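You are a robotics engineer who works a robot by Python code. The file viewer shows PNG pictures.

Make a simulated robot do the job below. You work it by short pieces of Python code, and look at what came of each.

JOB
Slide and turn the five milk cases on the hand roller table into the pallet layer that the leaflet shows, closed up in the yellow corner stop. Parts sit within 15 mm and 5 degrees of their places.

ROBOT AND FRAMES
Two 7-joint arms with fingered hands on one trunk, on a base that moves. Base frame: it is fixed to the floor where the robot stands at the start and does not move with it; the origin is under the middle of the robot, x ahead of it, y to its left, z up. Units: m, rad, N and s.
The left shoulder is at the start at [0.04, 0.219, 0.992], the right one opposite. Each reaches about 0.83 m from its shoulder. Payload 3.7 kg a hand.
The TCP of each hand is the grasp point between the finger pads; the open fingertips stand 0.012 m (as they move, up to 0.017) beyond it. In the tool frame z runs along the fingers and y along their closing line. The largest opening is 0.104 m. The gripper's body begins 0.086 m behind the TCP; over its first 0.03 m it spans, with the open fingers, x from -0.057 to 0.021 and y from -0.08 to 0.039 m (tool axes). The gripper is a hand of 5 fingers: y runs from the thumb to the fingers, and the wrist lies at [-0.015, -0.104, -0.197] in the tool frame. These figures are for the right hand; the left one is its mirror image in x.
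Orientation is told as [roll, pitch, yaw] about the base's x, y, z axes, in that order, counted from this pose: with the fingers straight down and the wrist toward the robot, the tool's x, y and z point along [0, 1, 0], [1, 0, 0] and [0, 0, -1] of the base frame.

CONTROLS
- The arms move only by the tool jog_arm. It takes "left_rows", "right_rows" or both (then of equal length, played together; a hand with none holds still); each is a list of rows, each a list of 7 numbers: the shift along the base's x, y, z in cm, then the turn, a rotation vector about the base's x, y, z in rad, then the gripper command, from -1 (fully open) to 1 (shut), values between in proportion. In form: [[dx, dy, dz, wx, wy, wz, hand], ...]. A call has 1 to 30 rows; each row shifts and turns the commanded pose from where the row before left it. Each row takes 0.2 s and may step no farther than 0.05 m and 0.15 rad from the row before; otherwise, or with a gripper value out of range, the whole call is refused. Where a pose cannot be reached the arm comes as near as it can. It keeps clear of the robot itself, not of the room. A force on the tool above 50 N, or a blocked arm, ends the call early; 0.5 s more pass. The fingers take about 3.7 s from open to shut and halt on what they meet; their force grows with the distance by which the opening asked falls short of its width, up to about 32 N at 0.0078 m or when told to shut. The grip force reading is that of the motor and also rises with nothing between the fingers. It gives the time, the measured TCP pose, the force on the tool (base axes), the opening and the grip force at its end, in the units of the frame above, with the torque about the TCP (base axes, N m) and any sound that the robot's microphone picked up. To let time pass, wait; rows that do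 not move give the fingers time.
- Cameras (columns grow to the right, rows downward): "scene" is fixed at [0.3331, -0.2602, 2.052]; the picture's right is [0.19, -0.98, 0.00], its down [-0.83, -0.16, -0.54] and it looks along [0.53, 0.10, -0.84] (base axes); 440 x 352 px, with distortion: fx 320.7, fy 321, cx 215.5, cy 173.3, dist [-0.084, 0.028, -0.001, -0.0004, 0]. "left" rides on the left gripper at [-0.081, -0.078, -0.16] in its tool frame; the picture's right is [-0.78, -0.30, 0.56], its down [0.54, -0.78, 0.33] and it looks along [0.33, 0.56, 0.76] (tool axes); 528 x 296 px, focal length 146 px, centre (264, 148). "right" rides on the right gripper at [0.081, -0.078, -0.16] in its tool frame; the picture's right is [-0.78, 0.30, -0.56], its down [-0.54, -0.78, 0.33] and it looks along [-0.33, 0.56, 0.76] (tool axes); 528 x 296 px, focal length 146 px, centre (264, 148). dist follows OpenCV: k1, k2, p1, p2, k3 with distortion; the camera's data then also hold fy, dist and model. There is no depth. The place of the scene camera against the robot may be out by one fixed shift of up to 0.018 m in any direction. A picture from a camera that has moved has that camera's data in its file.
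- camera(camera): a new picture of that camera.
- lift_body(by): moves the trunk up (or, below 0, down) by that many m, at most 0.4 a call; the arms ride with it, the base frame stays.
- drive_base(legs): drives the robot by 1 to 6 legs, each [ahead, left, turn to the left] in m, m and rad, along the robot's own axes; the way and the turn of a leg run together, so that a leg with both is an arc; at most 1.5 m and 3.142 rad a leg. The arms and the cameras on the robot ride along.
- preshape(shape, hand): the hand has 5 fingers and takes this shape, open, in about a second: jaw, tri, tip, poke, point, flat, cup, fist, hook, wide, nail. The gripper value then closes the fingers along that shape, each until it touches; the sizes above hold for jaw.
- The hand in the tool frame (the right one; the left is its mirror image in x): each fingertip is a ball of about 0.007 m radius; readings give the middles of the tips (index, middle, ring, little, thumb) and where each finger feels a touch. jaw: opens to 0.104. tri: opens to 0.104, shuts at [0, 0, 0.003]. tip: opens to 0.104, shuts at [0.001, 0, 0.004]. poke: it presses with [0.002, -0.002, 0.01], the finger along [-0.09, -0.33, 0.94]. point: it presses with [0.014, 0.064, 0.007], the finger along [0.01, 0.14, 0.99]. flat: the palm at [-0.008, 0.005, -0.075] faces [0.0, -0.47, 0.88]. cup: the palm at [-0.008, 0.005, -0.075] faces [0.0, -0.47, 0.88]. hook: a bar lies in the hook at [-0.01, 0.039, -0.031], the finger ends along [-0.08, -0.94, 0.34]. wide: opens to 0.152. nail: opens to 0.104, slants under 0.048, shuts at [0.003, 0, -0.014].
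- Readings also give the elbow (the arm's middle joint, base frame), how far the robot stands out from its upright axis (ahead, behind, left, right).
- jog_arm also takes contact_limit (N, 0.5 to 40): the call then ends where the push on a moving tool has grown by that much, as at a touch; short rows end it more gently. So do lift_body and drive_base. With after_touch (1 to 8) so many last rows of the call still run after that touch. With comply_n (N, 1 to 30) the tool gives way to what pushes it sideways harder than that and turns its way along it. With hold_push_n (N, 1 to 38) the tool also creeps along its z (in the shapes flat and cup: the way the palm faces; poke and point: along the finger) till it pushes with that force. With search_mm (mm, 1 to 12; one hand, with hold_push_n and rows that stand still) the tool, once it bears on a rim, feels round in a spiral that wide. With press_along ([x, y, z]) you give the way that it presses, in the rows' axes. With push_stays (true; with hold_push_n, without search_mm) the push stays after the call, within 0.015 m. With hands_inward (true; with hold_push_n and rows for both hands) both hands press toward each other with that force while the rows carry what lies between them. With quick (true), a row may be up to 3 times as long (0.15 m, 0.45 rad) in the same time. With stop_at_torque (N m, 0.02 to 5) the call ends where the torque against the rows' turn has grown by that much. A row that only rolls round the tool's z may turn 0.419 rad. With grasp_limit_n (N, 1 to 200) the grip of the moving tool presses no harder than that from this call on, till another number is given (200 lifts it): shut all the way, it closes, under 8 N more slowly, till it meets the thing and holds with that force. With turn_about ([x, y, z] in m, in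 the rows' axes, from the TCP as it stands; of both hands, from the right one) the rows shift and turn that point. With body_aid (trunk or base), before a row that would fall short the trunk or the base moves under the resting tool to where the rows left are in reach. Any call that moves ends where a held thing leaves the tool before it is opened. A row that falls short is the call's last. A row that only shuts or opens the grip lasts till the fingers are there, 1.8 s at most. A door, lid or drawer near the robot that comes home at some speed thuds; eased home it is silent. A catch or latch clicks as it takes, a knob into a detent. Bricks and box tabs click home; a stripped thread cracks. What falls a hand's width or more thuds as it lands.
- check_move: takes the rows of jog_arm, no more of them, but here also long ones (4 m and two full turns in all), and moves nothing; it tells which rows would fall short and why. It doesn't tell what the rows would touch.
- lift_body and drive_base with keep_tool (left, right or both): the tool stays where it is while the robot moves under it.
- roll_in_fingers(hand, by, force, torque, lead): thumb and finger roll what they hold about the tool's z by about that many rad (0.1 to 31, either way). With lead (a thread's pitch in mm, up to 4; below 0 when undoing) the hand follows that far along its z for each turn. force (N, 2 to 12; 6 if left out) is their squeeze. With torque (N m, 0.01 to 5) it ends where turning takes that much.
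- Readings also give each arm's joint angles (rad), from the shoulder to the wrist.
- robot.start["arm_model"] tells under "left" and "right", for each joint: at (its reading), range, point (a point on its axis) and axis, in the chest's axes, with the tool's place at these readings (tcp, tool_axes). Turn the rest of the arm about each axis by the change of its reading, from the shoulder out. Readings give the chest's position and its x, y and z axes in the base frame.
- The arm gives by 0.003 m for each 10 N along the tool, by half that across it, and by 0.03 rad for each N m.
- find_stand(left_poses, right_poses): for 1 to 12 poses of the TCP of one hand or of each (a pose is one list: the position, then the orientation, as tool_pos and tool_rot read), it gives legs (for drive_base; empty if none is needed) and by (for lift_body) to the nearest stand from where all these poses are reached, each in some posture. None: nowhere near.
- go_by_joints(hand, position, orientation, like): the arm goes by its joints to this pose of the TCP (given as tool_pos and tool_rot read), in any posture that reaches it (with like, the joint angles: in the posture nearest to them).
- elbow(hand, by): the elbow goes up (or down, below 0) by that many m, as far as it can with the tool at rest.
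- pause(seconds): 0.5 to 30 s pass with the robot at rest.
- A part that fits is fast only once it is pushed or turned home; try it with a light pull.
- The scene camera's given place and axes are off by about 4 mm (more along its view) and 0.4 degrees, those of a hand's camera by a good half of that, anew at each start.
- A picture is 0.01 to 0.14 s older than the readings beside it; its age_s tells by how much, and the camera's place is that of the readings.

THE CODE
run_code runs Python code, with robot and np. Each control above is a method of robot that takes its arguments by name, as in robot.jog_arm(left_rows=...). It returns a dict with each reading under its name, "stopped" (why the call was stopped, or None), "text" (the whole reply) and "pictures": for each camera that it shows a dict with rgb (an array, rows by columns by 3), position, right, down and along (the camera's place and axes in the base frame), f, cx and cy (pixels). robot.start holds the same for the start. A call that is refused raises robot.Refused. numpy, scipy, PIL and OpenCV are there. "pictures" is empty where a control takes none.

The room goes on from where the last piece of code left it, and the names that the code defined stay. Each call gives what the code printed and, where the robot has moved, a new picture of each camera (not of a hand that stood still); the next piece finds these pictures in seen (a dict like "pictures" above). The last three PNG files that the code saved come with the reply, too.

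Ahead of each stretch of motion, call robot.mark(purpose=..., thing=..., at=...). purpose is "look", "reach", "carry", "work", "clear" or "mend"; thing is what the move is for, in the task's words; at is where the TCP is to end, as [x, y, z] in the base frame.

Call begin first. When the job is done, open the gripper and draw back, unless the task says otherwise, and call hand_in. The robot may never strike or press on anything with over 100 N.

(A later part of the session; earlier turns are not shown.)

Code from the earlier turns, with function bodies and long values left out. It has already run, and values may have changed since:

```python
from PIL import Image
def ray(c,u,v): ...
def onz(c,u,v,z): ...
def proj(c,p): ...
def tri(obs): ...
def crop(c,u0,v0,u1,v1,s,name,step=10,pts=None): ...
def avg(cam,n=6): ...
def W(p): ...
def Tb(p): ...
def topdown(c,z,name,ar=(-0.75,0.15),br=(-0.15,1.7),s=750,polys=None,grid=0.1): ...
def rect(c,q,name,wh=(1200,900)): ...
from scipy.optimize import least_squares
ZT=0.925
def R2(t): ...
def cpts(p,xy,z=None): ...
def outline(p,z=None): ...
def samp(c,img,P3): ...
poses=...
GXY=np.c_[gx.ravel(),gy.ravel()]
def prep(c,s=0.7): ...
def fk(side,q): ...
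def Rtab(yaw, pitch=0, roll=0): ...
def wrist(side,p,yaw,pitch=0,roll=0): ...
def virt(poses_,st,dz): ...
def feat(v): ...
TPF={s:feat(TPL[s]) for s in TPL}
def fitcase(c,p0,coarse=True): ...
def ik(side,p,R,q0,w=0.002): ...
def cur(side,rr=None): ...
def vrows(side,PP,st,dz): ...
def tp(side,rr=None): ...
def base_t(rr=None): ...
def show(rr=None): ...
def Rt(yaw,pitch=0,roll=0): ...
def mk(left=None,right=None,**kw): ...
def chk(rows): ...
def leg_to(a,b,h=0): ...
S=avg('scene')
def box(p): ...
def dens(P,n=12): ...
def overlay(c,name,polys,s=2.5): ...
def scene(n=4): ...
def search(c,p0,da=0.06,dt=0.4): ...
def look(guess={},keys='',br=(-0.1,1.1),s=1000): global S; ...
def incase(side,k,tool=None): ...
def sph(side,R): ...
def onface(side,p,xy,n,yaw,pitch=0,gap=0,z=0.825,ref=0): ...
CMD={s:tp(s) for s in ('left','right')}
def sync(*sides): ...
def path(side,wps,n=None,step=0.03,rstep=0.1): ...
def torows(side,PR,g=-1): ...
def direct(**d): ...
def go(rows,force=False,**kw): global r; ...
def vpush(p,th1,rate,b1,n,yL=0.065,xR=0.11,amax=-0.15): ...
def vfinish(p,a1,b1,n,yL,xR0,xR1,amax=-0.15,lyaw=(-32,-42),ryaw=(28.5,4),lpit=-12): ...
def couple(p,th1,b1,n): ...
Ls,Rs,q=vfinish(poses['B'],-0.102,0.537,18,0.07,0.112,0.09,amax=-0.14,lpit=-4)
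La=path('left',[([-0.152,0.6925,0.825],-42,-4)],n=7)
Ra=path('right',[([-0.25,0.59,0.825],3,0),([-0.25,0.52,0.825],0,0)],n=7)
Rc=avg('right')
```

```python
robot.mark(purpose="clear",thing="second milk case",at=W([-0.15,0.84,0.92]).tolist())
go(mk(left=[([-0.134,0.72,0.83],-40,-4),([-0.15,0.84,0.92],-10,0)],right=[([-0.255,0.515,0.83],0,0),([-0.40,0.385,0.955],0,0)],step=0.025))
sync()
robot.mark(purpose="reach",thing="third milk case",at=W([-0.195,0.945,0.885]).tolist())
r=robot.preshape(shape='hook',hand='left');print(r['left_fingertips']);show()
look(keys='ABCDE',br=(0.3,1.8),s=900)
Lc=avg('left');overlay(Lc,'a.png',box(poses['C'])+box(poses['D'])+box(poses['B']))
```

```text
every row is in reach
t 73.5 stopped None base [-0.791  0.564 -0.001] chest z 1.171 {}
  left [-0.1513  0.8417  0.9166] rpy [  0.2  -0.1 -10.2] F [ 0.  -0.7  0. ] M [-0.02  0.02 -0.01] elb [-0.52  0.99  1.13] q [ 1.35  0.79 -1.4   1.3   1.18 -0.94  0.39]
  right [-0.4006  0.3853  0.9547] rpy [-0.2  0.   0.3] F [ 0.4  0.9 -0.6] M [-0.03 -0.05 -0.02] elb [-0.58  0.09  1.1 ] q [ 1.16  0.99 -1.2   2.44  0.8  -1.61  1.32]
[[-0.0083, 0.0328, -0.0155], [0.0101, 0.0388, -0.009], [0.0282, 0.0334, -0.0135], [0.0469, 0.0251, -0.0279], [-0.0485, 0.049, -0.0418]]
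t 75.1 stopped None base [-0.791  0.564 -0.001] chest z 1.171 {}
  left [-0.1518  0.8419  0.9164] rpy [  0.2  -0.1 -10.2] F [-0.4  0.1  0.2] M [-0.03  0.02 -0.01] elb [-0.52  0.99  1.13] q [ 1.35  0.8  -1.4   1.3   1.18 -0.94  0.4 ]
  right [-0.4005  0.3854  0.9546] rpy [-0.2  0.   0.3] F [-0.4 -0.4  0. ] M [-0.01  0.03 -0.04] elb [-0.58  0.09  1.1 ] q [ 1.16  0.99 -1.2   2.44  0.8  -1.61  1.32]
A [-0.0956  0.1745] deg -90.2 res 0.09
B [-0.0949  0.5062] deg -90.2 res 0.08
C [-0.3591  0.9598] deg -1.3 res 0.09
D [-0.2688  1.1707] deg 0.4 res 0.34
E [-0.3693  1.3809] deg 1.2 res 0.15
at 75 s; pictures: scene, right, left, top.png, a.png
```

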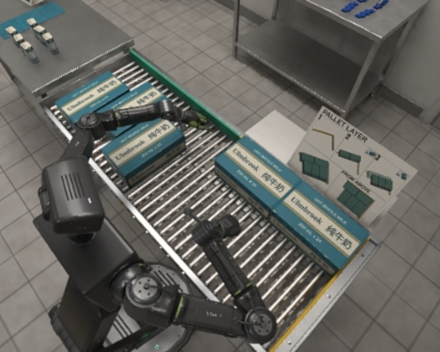

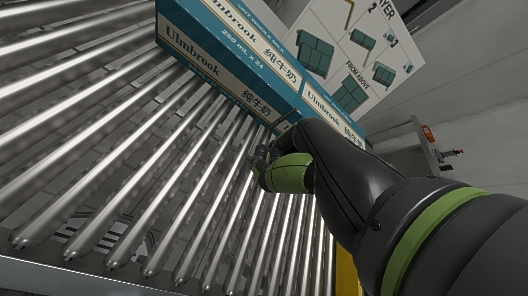

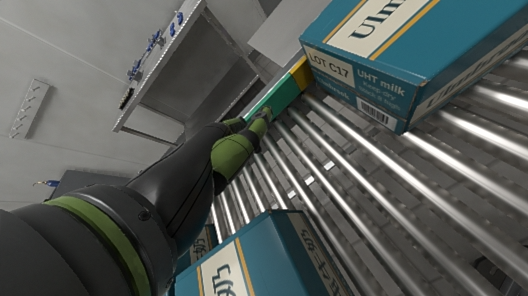

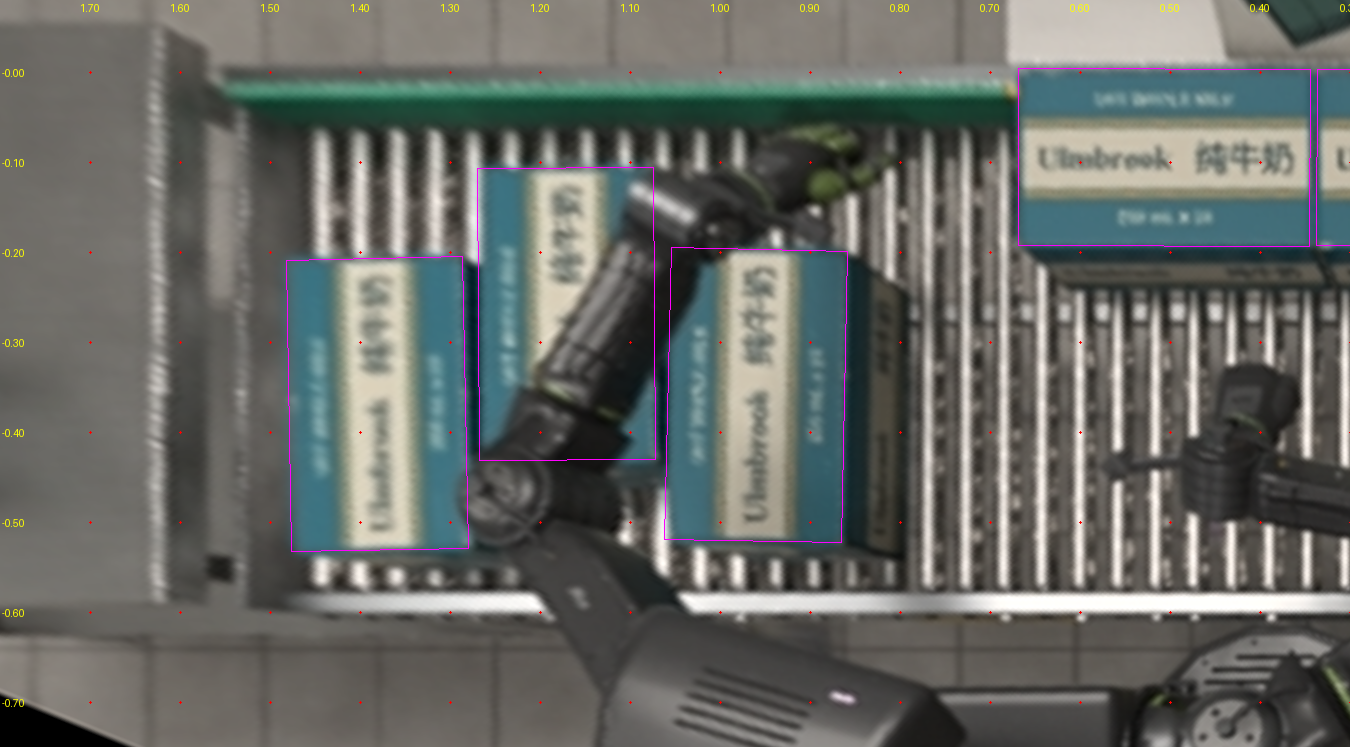

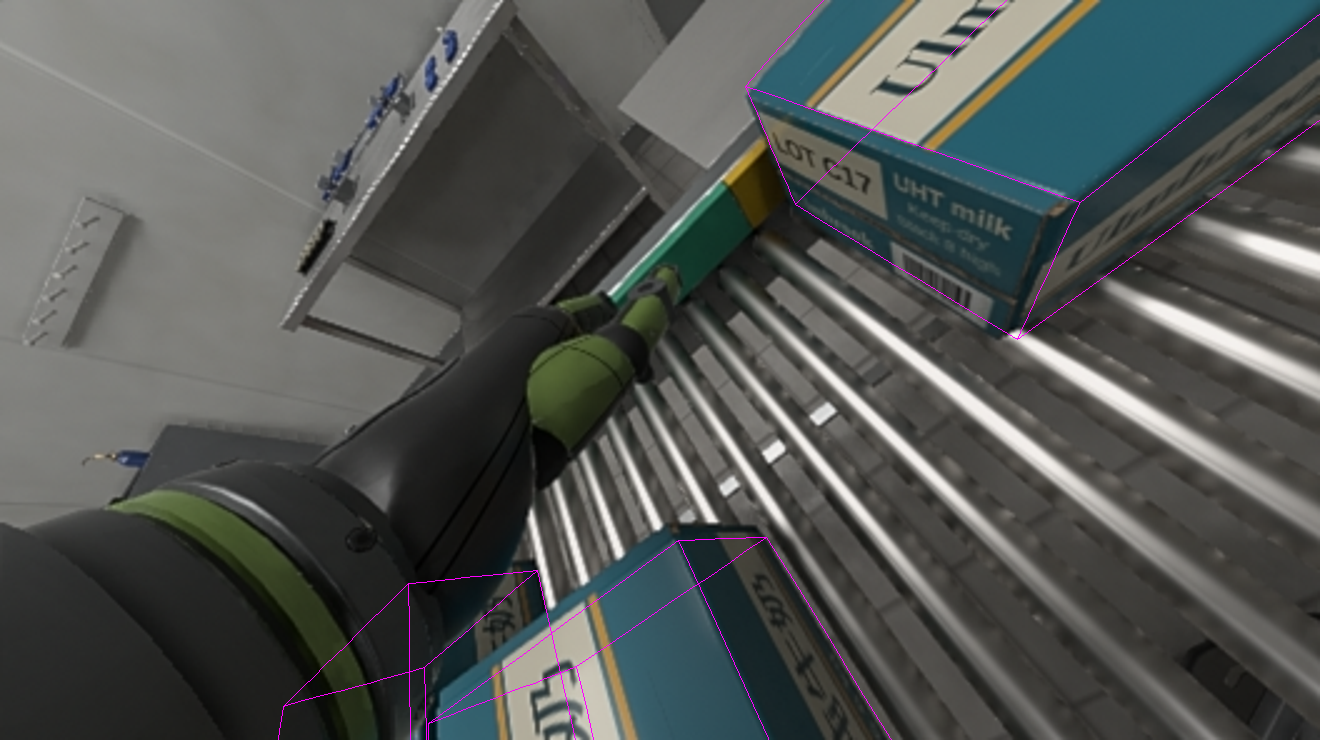

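```python
poses['D']=np.array([-0.2696,1.1708,0.0002])
robot.mark(purpose="reach",thing="third milk case",at=W([-0.207,0.968,0.89]).tolist())
go(mk(left=[([-0.175,0.94,0.897],-8,0),([-0.207,0.968,0.89],-7,0)],step=0.022))
robot.mark(purpose="work",thing="third milk case",at=W([-0.233,0.968,0.89]).tolist())
go(mk(left=[([-0.233,0.968,0.89],-7,0)],step=0.006))
look(keys='C',br=(0.3,1.8),s=900);print(r['left_fingertips'],incase('left','C'))
```

```text
every row is in reach
t 77.0 stopped None base [-0.791  0.564 -0.001] chest z 1.1706 {'left_touch': [None, None, None, [0.0468, 0.018, -0.0263], None]}
  left [-0.2063  0.9678  0.8927] rpy [ 0.   0.2 -7.1] F [-0.4  0.5  0.8] M [ 0.1  -0.03 -0.09] elb [-0.59  1.05  1.13] q [ 1.25  1.09 -1.37  1.37  1.32 -0.83  0.2 ]
  right [-0.4004  0.3851  0.9549] rpy [-0.2  0.   0.3] F [-0.6 -0.  -0.1] M [ 0.02 -0.02 -0.04] elb [-0.58  0.09  1.1 ] q [ 1.16  0.99 -1.2   2.44  0.8  -1.61  1.32]
every row is in reach
t 78.5 stopped None base [-0.791  0.564 -0.001] chest z 1.1712 {'left_touch': [[-0.0086, 0.0317, -0.0168], None, [0.0276, 0.0268, -0.0167], [0.0509, 0.0239, -0.0228], None]}
  left [-0.2246  0.9665  0.8937] rpy [ 0.1  0.2 -8.2] F [24.  -0.1  1.1] M [ 0.13  0.51 -0.64] elb [-0.61  1.07  1.13] q [ 1.24  1.16 -1.36  1.48  1.31 -0.83  0.23]
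  right [-0.4003  0.3862  0.9529] rpy [-0.2  0.   0.3] F [0.3 0.4 0.6] M [0.   0.   0.02] elb [-0.58  0.09  1.1 ] q [ 1.16  0.99 -1.2   2.45  0.8  -1.62  1.33]
C [-0.3702  0.955 ] deg -0.4 res 0.11
[[-0.0072, 0.0359, -0.0159], [0.0102, 0.0375, -0.011], [0.0287, 0.0321, -0.0166], [0.048, 0.0274, -0.029], [-0.0496, 0.0472, -0.0419]] [[ 0.1759 -0.0005  0.9104]
 [ 0.1759  0.036   0.9103]
 [ 0.1762  0.0595  0.9165]]
at 79 s; pictures: scene, left, top.png
```

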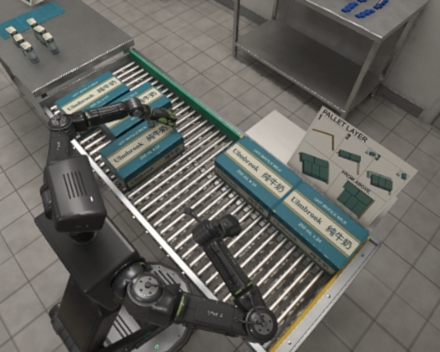

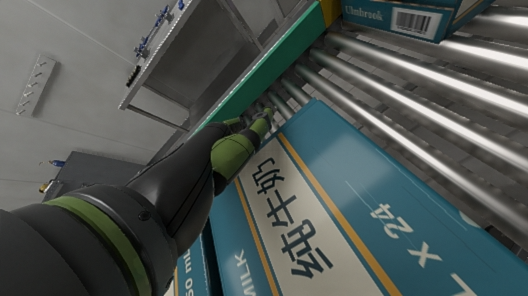

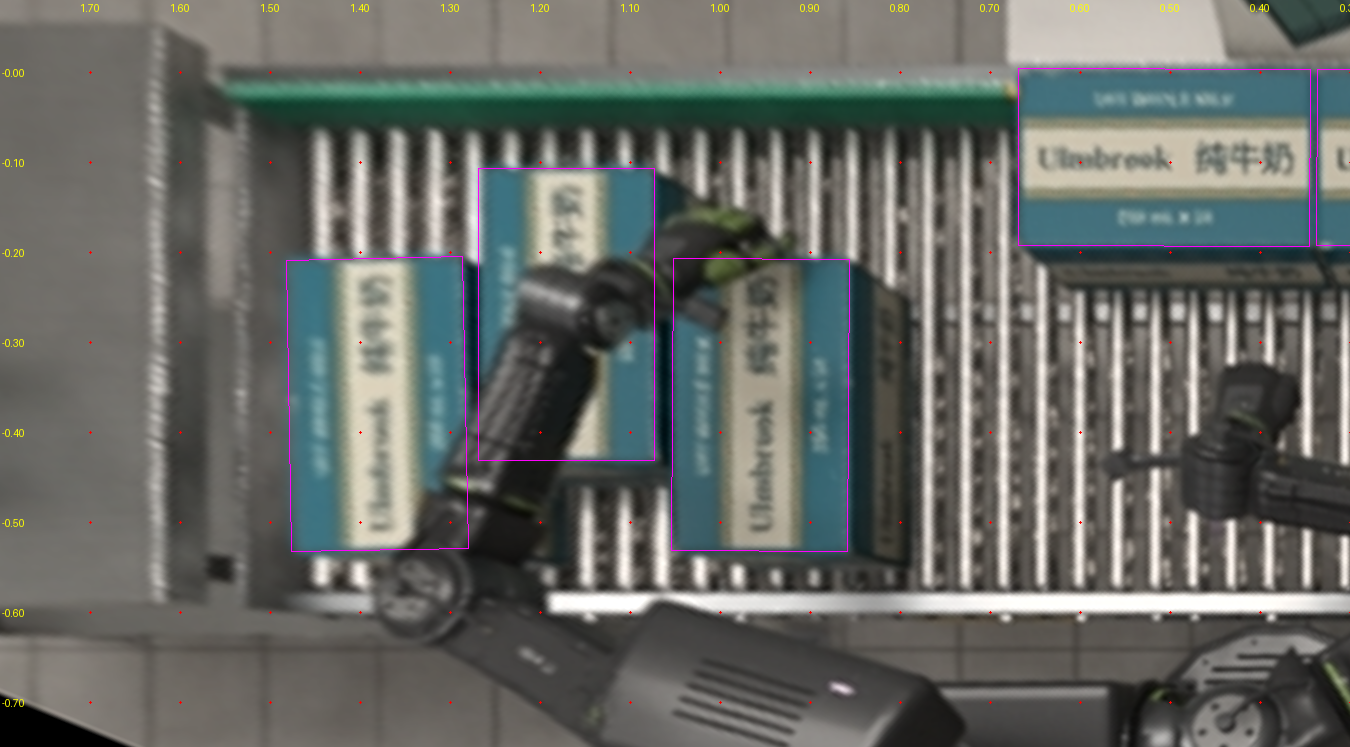

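```python
robot.mark(purpose="reach",thing="fourth milk case",at=W([-0.10,1.146,0.888]).tolist())
go(mk(left=[([-0.203,0.966,0.895],-7,0),([-0.15,0.925,0.942],-7,0)],step=0.02))
r=robot.drive_base(legs=[leg_to(-0.79,0.80)]);sync();show()
go(mk(left=[([-0.105,1.148,0.93],-7,0),([-0.10,1.146,0.905],-7,0),([-0.105,1.146,0.89],-7,0)],step=0.02))
robot.mark(purpose="work",thing="fourth milk case",at=W([-0.229,1.146,0.89]).tolist())
go(mk(left=[([-0.225,1.146,0.89],-7,0)],step=0.01))
look({'D':[-0.367,1.17,0]},keys='CE',br=(0.3,1.8),s=900);print(r['left_fingertips'],incase('left','D'))
```

```text
every row is in reach
t 80.4 stopped None base [-0.791  0.564 -0.001] chest z 1.1722 {}
  left [-0.1487  0.923   0.9414] rpy [ 0.   0.3 -6.9] F [-1.5 -0.6  0.5] M [ 0.06 -0.    0.01] elb [-0.54  1.01  1.14] q [ 1.4   0.88 -1.37  1.18  1.32 -0.96  0.2 ]
  right [-0.4002  0.385   0.9545] rpy [-0.2  0.   0.3] F [-0.3  0.  -0.5] M [-0.03  0.02  0.  ] elb [-0.58  0.09  1.11] q [ 1.16  0.99 -1.2   2.44  0.8  -1.61  1.32]
t 82.9 stopped None base [-0.79   0.805 -0.   ] chest z 1.1714 {}
  left [-0.1466  1.1628  0.9423] rpy [-0.1  0.1 -7.1] F [-0.1  0.2  0.3] M [ 0.03 -0.02  0.01] elb [-0.53  1.25  1.14] q [ 1.4   0.88 -1.37  1.18  1.32 -0.95  0.2 ]
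  right [-0.3995  0.6246  0.9537] rpy [-0.2  0.   0.2] F [ 0.3 -0.5  0.1] M [ 0.02 -0.04 -0.02] elb [-0.58  0.33  1.1 ] q [ 1.16  0.99 -1.2   2.44  0.8  -1.61  1.32]
every row is in reach
t 84.4 stopped None base [-0.79   0.804 -0.   ] chest z 1.1714 {}
  left [-0.1064  1.1454  0.8898] rpy [ 0.   0.1 -7.1] F [-0.1  1.2  1.2] M [-0.02 -0.   -0.03] elb [-0.5   1.21  1.11] q [ 1.32  0.69 -1.34  0.89  1.33 -0.86  0.08]
  right [-0.3995  0.6244  0.9536] rpy [-0.2  0.1  0.2] F [ 0.1 -0.1  1.1] M [-0.03 -0.01  0.  ] elb [-0.58  0.33  1.1 ] q [ 1.16  0.99 -1.2   2.44  0.8  -1.61  1.32]
every row is in reach
t 87.3 stopped None base [-0.79   0.804 -0.   ] chest z 1.1721 {'left_touch': [[-0.0089, 0.024, -0.0151], None, None, [0.0514, 0.016, -0.0252], None]}
  left [-0.2175  1.1428  0.8928] rpy [ 0.  0. -9.] F [25.5 -1.5 -0.1] M [ 0.07  0.57 -1.01] elb [-0.59  1.29  1.13] q [ 1.26  1.08 -1.39  1.57  1.16 -0.87  0.44]
  right [-0.3994  0.6234  0.9535] rpy [-0.1  0.1  0.2] F [0.2 0.3 0. ] M [0.03 0.02 0.  ] elb [-0.58  0.33  1.11] q [ 1.16  0.99 -1.2   2.45  0.8  -1.62  1.33]
C [-0.3773  0.9545] deg 0.4 res 0.07
D [-0.373   1.1721] deg -1.3 res 0.15
E [-0.3698  1.3822] deg 2.1 res 0.43
[[-0.007, 0.0287, -0.0178], [0.0104, 0.036, -0.0108], [0.0281, 0.0306, -0.0161], [0.0485, 0.0194, -0.0311], [-0.0496, 0.0472, -0.0419]] [[ 0.1787 -0.0379  0.9079]
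 [ 0.1788  0.0229  0.918 ]]
at 87 s; pictures: scene, right, left, top.png
```

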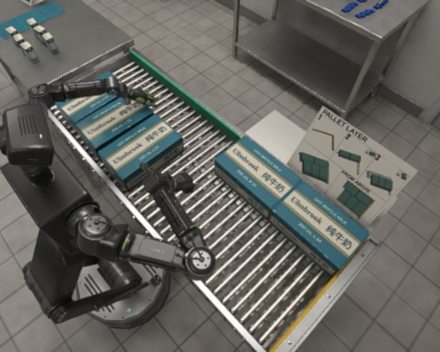

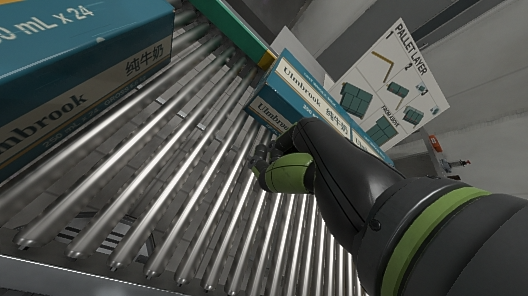

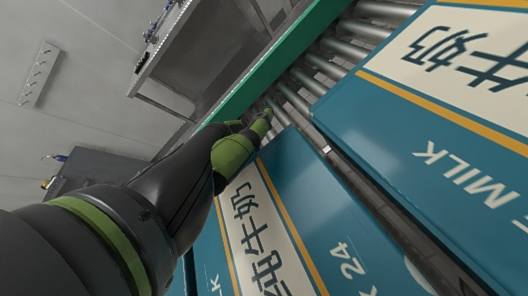

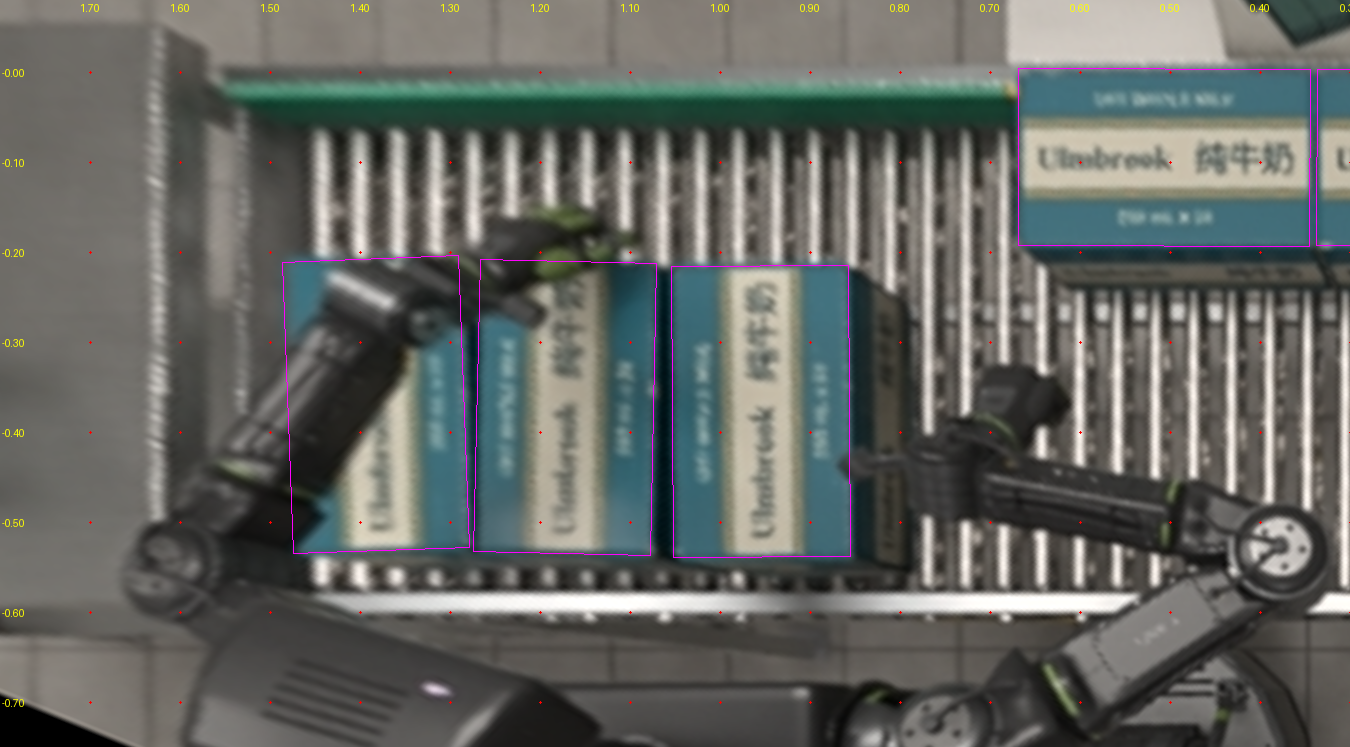

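```python
poses['E']=np.array([-0.3693,1.3809,0.021])
robot.mark(purpose="reach",thing="fifth milk case",at=W([-0.37,1.53,0.83]).tolist())
go(mk(left=[([-0.195,1.146,0.893],-7,0),([-0.19,1.146,0.935],-12,0),([-0.25,1.148,0.955],-65,0)],step=0.025,rstep=0.13))
r=robot.preshape(shape='fist',hand='left')
r=robot.drive_base(legs=[leg_to(-0.915,1.18)]);sync();show()
look(keys='CDE',br=(0.3,1.8),s=900)
Lc=avg('left');overlay(Lc,'a.png',box([-0.3693,1.3809,0.021])+[np.array([[-0.56,1.605,z],[0,1.605,z]]) for z in (0.81,0.88)])
Rc=avg('right');overlay(Rc,'b.png',box([-0.3693,1.3809,0.021])+box(poses['D']))
```

```text
every row is in reach
t 90.2 stopped None base [-0.79   0.804 -0.   ] chest z 1.1724 {}
  left [-0.2511  1.1499  0.9551] rpy [  0.2  -0.3 -65.4] F [-0.5  0.4 -0.1] M [ 0.01 -0.04  0.03] elb [-0.58  1.29  1.13] q [ 1.29  1.02 -1.18  1.24  1.92 -1.29 -1.01]
  right [-0.3998  0.6247  0.9534] rpy [-0.2  0.1  0.2] F [ 0.4 -0.8 -0.1] M [ 0.02 -0.01  0.  ] elb [-0.58  0.33  1.1 ] q [ 1.15  0.99 -1.2   2.44  0.8  -1.61  1.32]
t 94.8 stopped None base [-0.914  1.167 -0.004] chest z 1.173 {}
  left [-0.3733  1.5138  0.9559] rpy [  0.2  -0.3 -65.2] F [0.2 0.6 0.4] M [-0.03 -0.03  0.  ] elb [-0.7   1.65  1.13] q [ 1.3   1.02 -1.18  1.24  1.92 -1.29 -1.01]
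  right [-0.5231  0.9902  0.9538] rpy [-0.2 -0.2  0.3] F [0.5 0.4 0.5] M [-0.03  0.   -0.02] elb [-0.7   0.69  1.1 ] q [ 1.15  0.99 -1.2   2.44  0.8  -1.61  1.32]
C [-0.3772  0.9544] deg 0.4 res 0.08
D [-0.3778  1.1726] deg -1.2 res 0.13
E [-0.3693  1.3808] deg 1.2 res 0.15
at 95 s; pictures: scene, right, left, top.png, a.png, b.png
```

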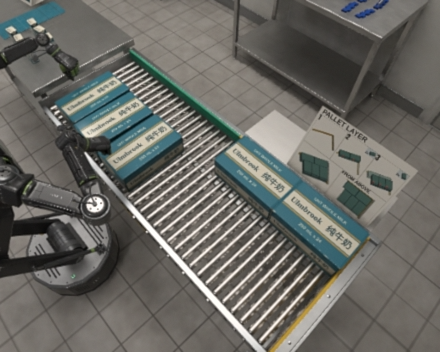

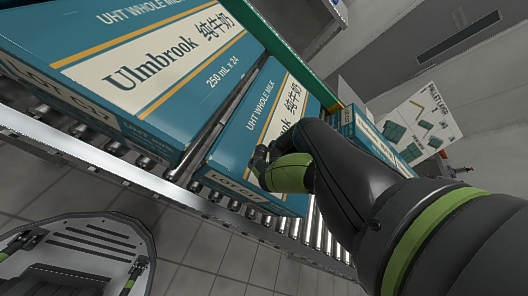

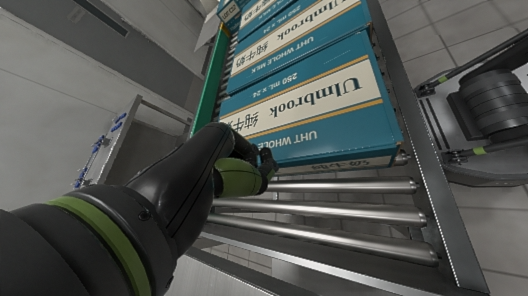

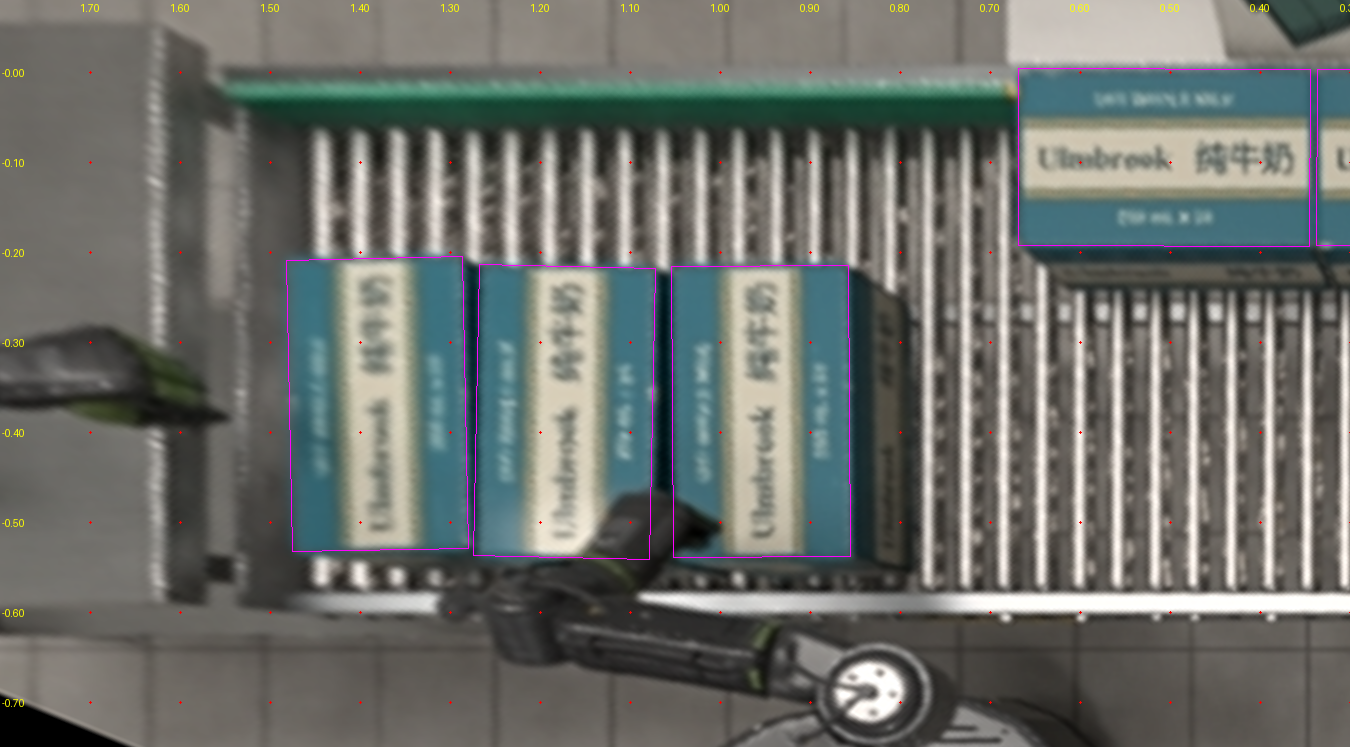

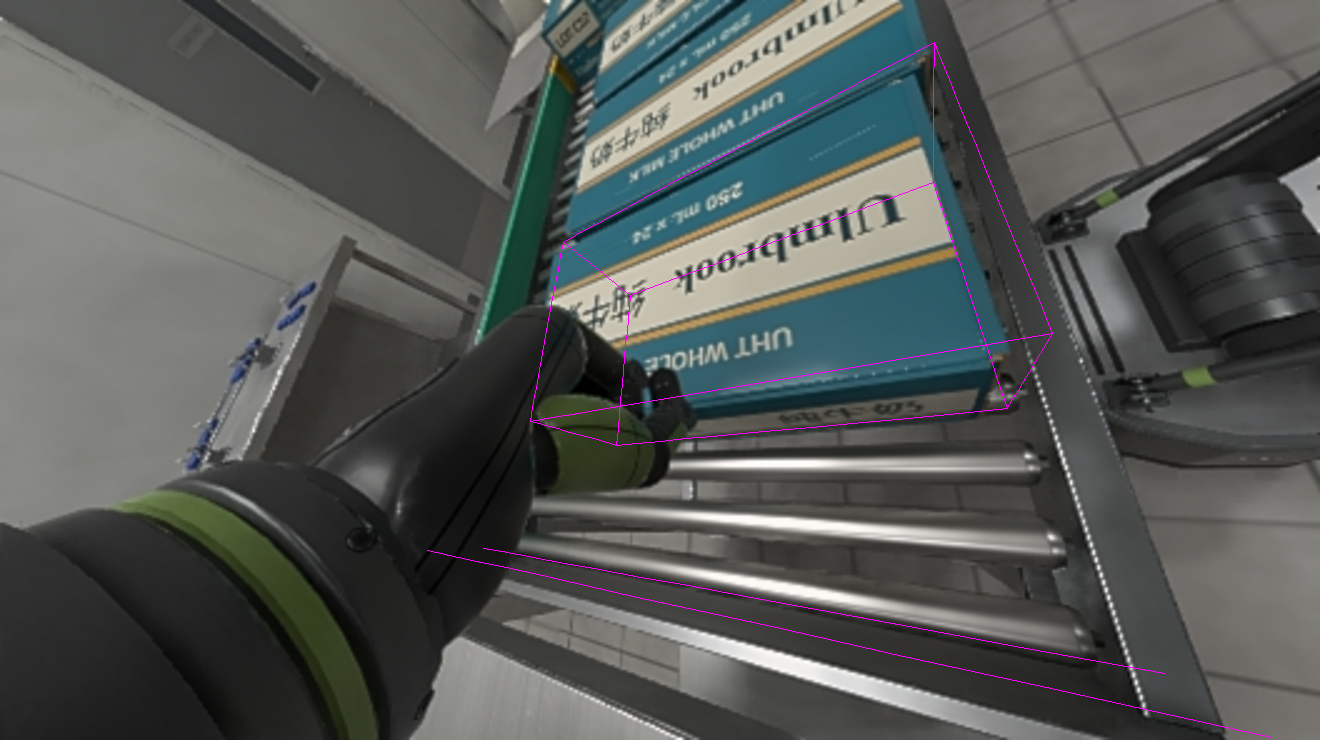

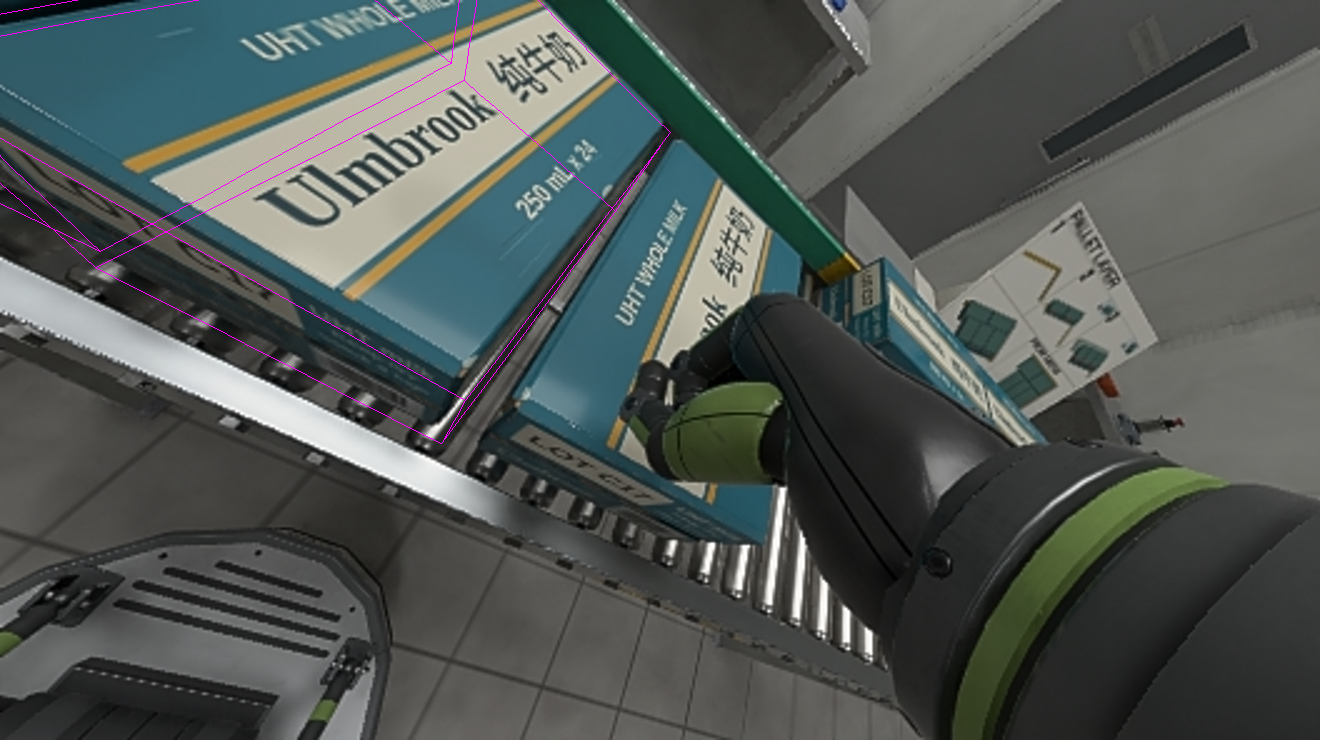

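```python
def fitz(c,p0):
    x=np.r_[p0,ZT]
    for s,s2 in ((3,4),(1.5,2.5),(0.7,1.5)):
        img=prep(c,s2)
        f=lambda x:feat(samp(c,img,cpts(x[:3],GXY,x[3])))-TPF[s]
        res=least_squares(f,x,loss='cauchy',f_scale=0.3,x_scale=[.01,.01,.05,.01],jac=lambda x:np.stack([(f(x+e)-f(x-e))/(2*e.sum()) for e in np.diag([.001,.001,.005,.001])],1),max_nfev=30);x=res.x
    return x,float(np.median(np.abs(res.fun)))
print('E',fitz(Lc,poses['E']+[0.015,0.008,0]))
print('D',fitz(Lc,poses['D']+[0.012,0.008,0]),fitz(Rc,poses['D']+[0.012,0.008,0]))
print('rail inner (left cam)',Tb([onz(Lc,u/2.5,v/2.5,0.803) for u,v in [(1145,712),(1020,330),(930,60)]]))
print('fence top inner',Tb([onz(Lc,u/2.5,v/2.5,0.872) for u,v in [(482,335),(553,68)]]))
print('end plate',Tb([onz(Lc,u/2.5,v/2.5,z) for u,v in [(800,652)] for z in (0.85,0.88)]),'table',Tb([onz(Lc,u/2.5,v/2.5,z) for u,v in [(600,695)] for z in (0.85,0.9)]))
topdown(Lc,0.92,'a.png',ar=(-0.7,0.1),br=(0.4,1.7),s=1000)
```

```text
E (array([-0.3555,  1.3856,  0.0076,  0.9202]), 0.2615125804119417)
D (array([-0.3673,  1.1816, -0.043 ,  0.9232]), 0.19983354713059348) (array([-0.3683,  1.181 , -0.02  ,  0.9227]), 0.25265263694030915)
rail inner (left cam) [[-0.5513  1.6238  0.803 ]
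 [-0.5526  1.4217  0.803 ]
 [-0.5535  1.1288  0.803 ]]
fence top inner [[0.0196 1.3216 0.872 ]
 [0.0222 0.6878 0.872 ]]
end plate [[-0.4065  1.6218  0.85  ]
 [-0.415   1.6138  0.88  ]] table [[-0.2559  1.6808  0.85  ]
 [-0.2984  1.6564  0.9   ]]
at 95 s; pictures: a.png
```

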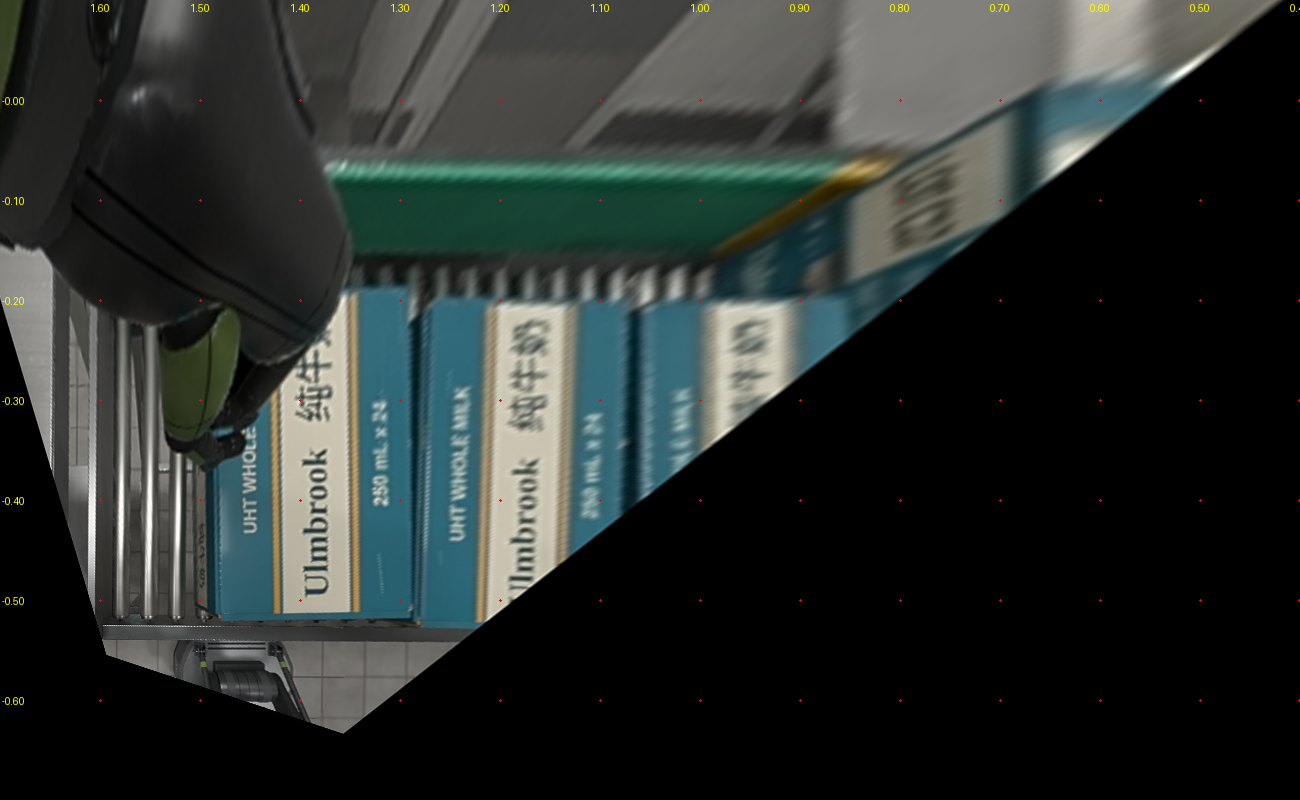

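```python
robot.mark(purpose="reach",thing="fifth milk case",at=W([-0.362,1.535,0.83]).tolist())
go(mk(left=[([-0.364,1.538,0.93],-65,0),([-0.362,1.537,0.85],-65,0),([-0.362,1.535,0.83],-65,0)],step=0.02))
robot.mark(purpose="work",thing="three front milk cases",at=W([-0.365,0.98,0.83]).tolist())
go(mk(left=[([-0.362,1.48,0.83],-65,0)],step=0.009))
r=robot.drive_base(legs=[leg_to(-0.917,base_t()[1]-0.49)]);sync();show()
look({'C':[-0.377,0.46,0],'D':[-0.377,0.66,0],'E':[-0.369,0.85,0]},'AB')
```

```text
every row is in reach
t 96.7 stopped None base [-0.914  1.167 -0.004] chest z 1.1725 {}
  left [-0.3624  1.5364  0.8301] rpy [ -0.3   0.2 -65.2] F [-0.   0.6  0.2] M [ 0.03 -0.01  0.02] elb [-0.68  1.62  1.08] q [ 1.1   0.9  -1.2   0.95  1.96 -1.17 -1.3 ]
  right [-0.5239  0.9892  0.9527] rpy [-0.3  0.1  0.1] F [ 0.1 -0.8  0.1] M [ 0.01  0.02 -0.02] elb [-0.7   0.69  1.1 ] q [ 1.15  0.99 -1.2   2.44  0.8  -1.61  1.32]
every row is in reach
t 98.8 stopped None base [-0.914  1.167 -0.004] chest z 1.1725 {}
  left [-0.3623  1.479   0.8301] rpy [  0.    0.1 -65. ] F [0.2 0.2 0.7] M [-0.01 -0.01  0.04] elb [-0.68  1.62  1.08] q [ 1.09  0.88 -1.21  1.12  1.89 -1.08 -1.12]
  right [-0.5239  0.989   0.9526] rpy [-0.3  0.1  0.1] F [0.7 0.1 0.1] M [-0.    0.02  0.06] elb [-0.7   0.69  1.1 ] q [ 1.15  0.99 -1.2   2.44  0.8  -1.61  1.32]
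t 117.4 stopped None base [-0.915  0.691  0.015] chest z 1.172 {}
  left [-0.3647  1.0117  0.8305] rpy [  0.1   0.1 -64.3] F [ 0.1  0.3 -0.2] M [-0.03 -0.02  0.  ] elb [-0.69  1.15  1.08] q [ 1.09  0.88 -1.21  1.12  1.89 -1.08 -1.13]
  right [-0.5198  0.5178  0.9537] rpy [-0.2  0.   1. ] F [-0.3  0.   0. ] M [ 0.02 -0.01  0.01] elb [-0.69  0.22  1.1 ] q [ 1.15  0.99 -1.2   2.44  0.8  -1.61  1.32]
A [-0.0956  0.1745] deg -90.2 res 0.09
B [-0.095   0.5062] deg -90.2 res 0.08
C [-0.3774  0.4386] deg -0.2 res 0.12
D [-0.3777  0.6415] deg -0.2 res 0.11
E [-0.369   0.8493] deg -0.2 res 0.06
at 118 s; pictures: scene, right, left, top.png
```

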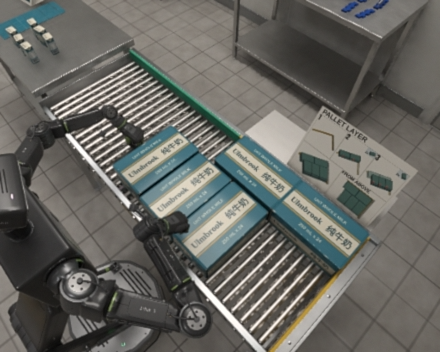

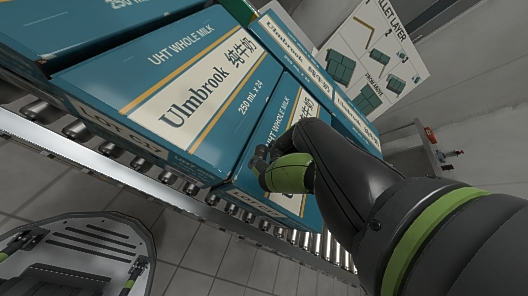

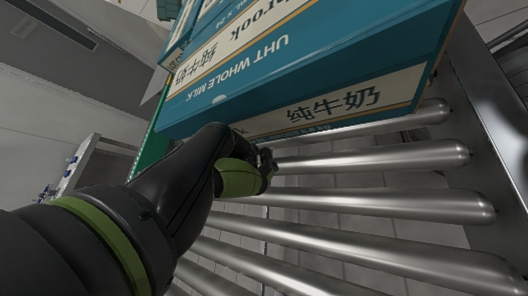

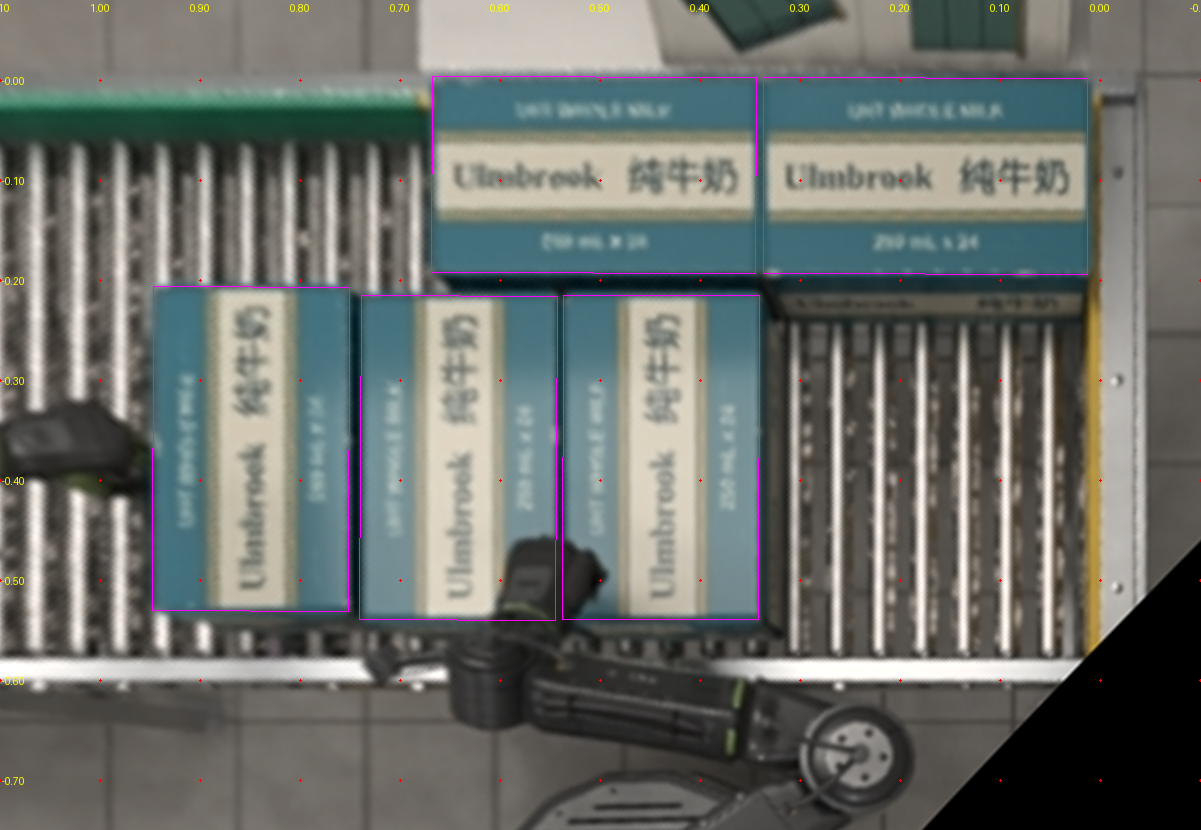

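```python
robot.mark(purpose="work",thing="three front milk cases",at=W([-0.365,0.654,0.83]).tolist())
w=np.r_[0.5,0.7,0.85,np.ones(20),0.9,0.8,0.7,0.6,0.5,0.4,0.3];u=np.cumsum(w)/w.sum()
p0=CMD['left'][0];p1=np.array([-0.365,0.654,0.83])
La=[(p0+x*(p1-p0),Rt(-65)) for x in u]
Ra=path('right',[([-0.55,0.35,0.954],0,0),([-0.60,0.21,0.93],0,0),([-0.597,0.12,0.825],0,0)],n=30)
go({'left_rows':torows('left',La),'right_rows':torows('right',Ra)})
look({'C':[-0.377,0.11,0],'D':[-0.377,0.31,0],'E':[-0.369,0.51,0]},'AB');print(incase('left','E',[-0.0125,0.0366,-0.079]))
```

```text
every row is in reach
t 122.0 stopped stopped in row 20 (left hand): the force on the tool passed its limit at 54 N (the readings are from after the stop); the commanded pose is now the measured one base [-0.913  0.686  0.015] chest z 1.1724 {'left_touch': [[-0.0143, 0.0357, -0.0771], None, None, None, [-0.0253, 0.0225, -0.0122]]}
  left [-0.3613  0.7917  0.829 ] rpy [ -1.7  -6.4 -63.3] F [ 0.4  0.9 -0.7] M [-0.08  0.04 -0.01] elb [-0.64  1.09  1.05] q [ 1.09  0.63 -1.3   1.35  1.65 -0.81 -0.63]
  right [-0.5867  0.2437  0.9342] rpy [ 0.3 -0.3 -0.1] F [0.4 0.2 0.1] M [-0.02 -0.   -0.05] elb [-0.96  0.17  1.24] q [ 0.96  2.   -1.3   2.25  1.24 -0.58  0.52]
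A [-0.0955  0.1745] deg -90.2 res 0.09
B [-0.0952  0.5062] deg -90.2 res 0.08
C [-0.2768  0.1903] deg -108.1 res 0.73
D [-0.3774  0.2631] deg -0.5 res 0.15
E [-0.3772  0.462 ] deg -0.5 res 0.12
[[0.0163 0.3007 0.9119]]
at 122 s; hardest force stop 54 N; pictures: scene, right, left, top.png
```

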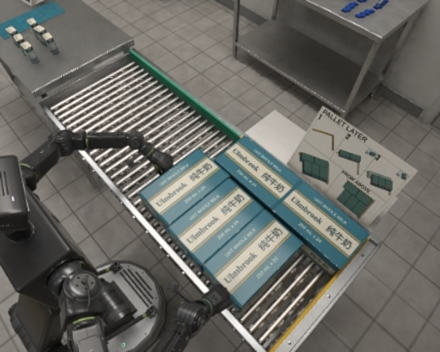

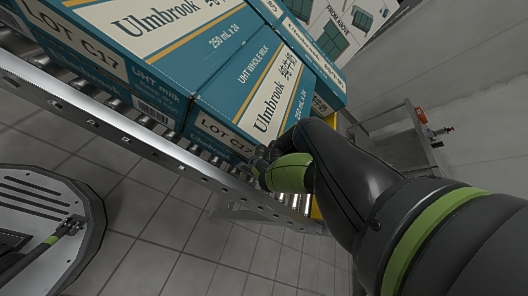

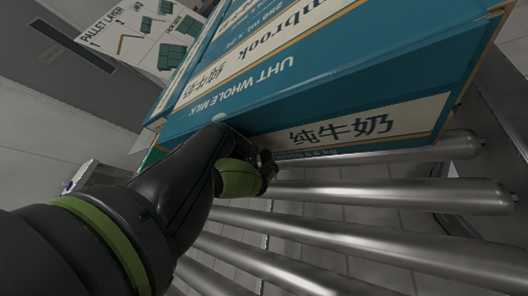

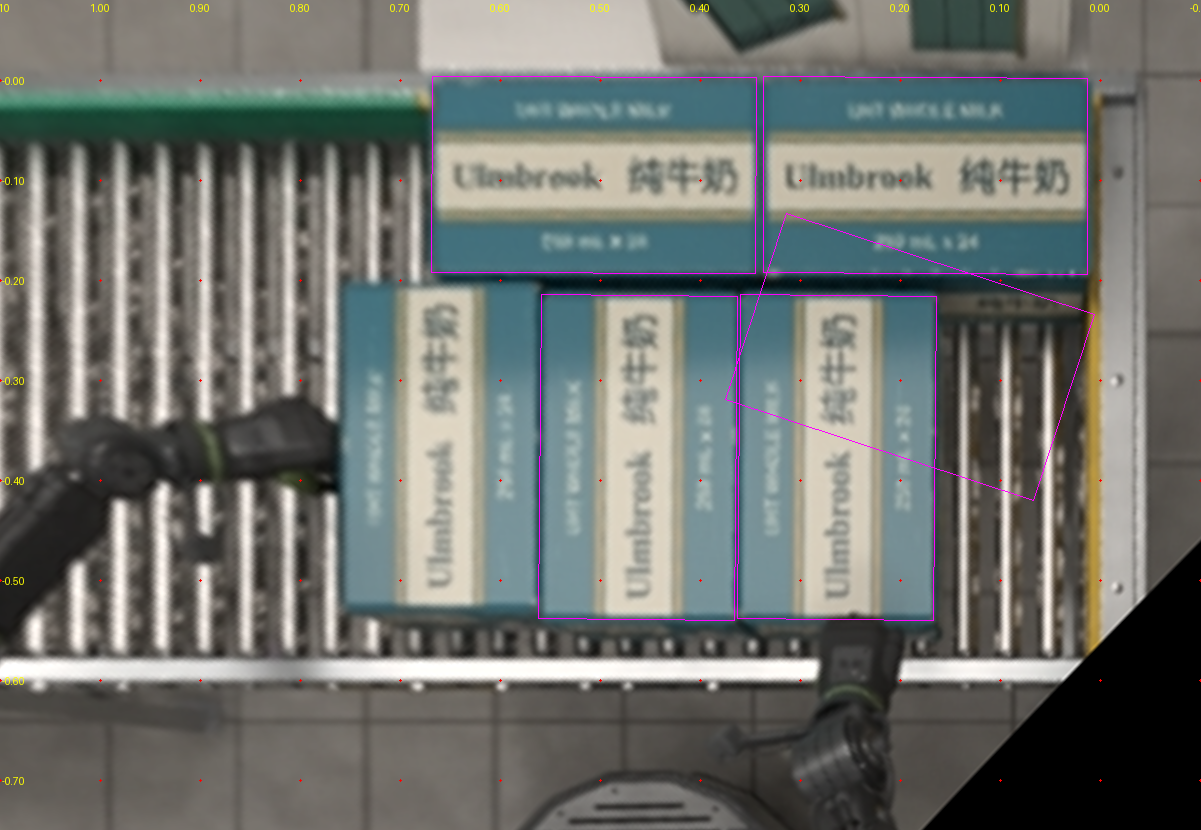

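```python
print(r['text'])
poses['C']=np.array([-0.3774,0.2631,0]);poses['D']=np.array([-0.3772,0.462,0]);poses['E']=np.array([-0.366,0.66,0])
look(keys='ABCDE')
S=scene(12);crop(S,130,125,380,340,5,'a.png',step=500)
Rc=avg('right');Lc=avg('left')
crop(Rc,100,0,400,260,4,'b.png',step=500)
Image.fromarray(np.clip(Lc['rgb']*1.5,0,255).astype(np.uint8)).resize((1320,740),Image.BICUBIC).save('c.png')
```

```text
time_s: 122.0
left_tool_pos: [1.0552, 0.1006, 0.829]
left_tool_rot: [-0.029, -0.112, -1.731]
left_force: [0.9, 0.5, -0.7]
left_ft_torque: [-0.04, 0.08, -0.01]
left_finger_gap: 0.0
left_gripper_force: 0.0
left_shape: fist
left_fingertips: [[-0.0064, -0.0058, -0.0573], [0.0097, -0.0072, -0.0569], [0.0247, -0.0095, -0.063], [0.0376, -0.0102, -0.0675], [-0.0192, 0.0176, -0.0189]]
left_touch: [[-0.0143, 0.0357, -0.0771], -, -, -, [-0.0253, 0.0225, -0.0122]]
left_joint angles: [1.086, 0.632, -1.3, 1.346, 1.648, -0.806, -0.632]
left_elbow: [1.0011, 0.5019, 1.052]
right_tool_pos: [0.5516, -0.2116, 0.9342]
right_tool_rot: [0.006, -0.005, -0.628]
right_force: [0.4, -0.1, 0.1]
right_ft_torque: [-0.02, 0.01, -0.05]
right_finger_gap: 0.0959
right_gripper_force: 0.1
right_shape: fist
right_fingertips: [[0.0059, -0.005, -0.058], [-0.0101, -0.0066, -0.0569], [-0.0251, -0.0099, -0.0635], [-0.0371, -0.0093, -0.0664], [0.0189, 0.0174, -0.0192]]
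right_joint angles: [0.958, 2.0, -1.304, 2.253, 1.244, -0.583, 0.52]
right_elbow: [0.211, -0.0514, 1.2419]
left joints allow a turn about the tool's z of: [1.222, -3.316]
right joints allow a turn about the tool's z of: [2.269, 0.0]
trunk travel left (down, up): [-0.409, 0.062]
robot x, y, heading: [0.5456, 0.3381, -0.611]
stands out: [0.618, 0.338, 0.462, 0.582]
chest position: [0.5449, 0.3366, 1.1724]
chest axes: [[0.8169, -0.5768, -0.0012], [0.5768, 0.8169, 0.0033], [-0.0009, -0.0034, 1.0]]
stops so far: 1, the hardest at 54 N
stopped in row 20 (left hand): the force on the tool passed its limit at 54 N (the readings are from after the stop); the commanded pose is now the measured one
A [-0.0955  0.1744] deg -90.2 res 0.09
B [-0.0952  0.5062] deg -90.2 res 0.08
C [-0.3774  0.2631] deg -0.5 res 0.16
D [-0.3772  0.462 ] deg -0.5 res 0.12
E [-0.3669  0.6611] deg -0.4 res 0.08
at 122 s; pictures: a.png, b.png, c.png
```

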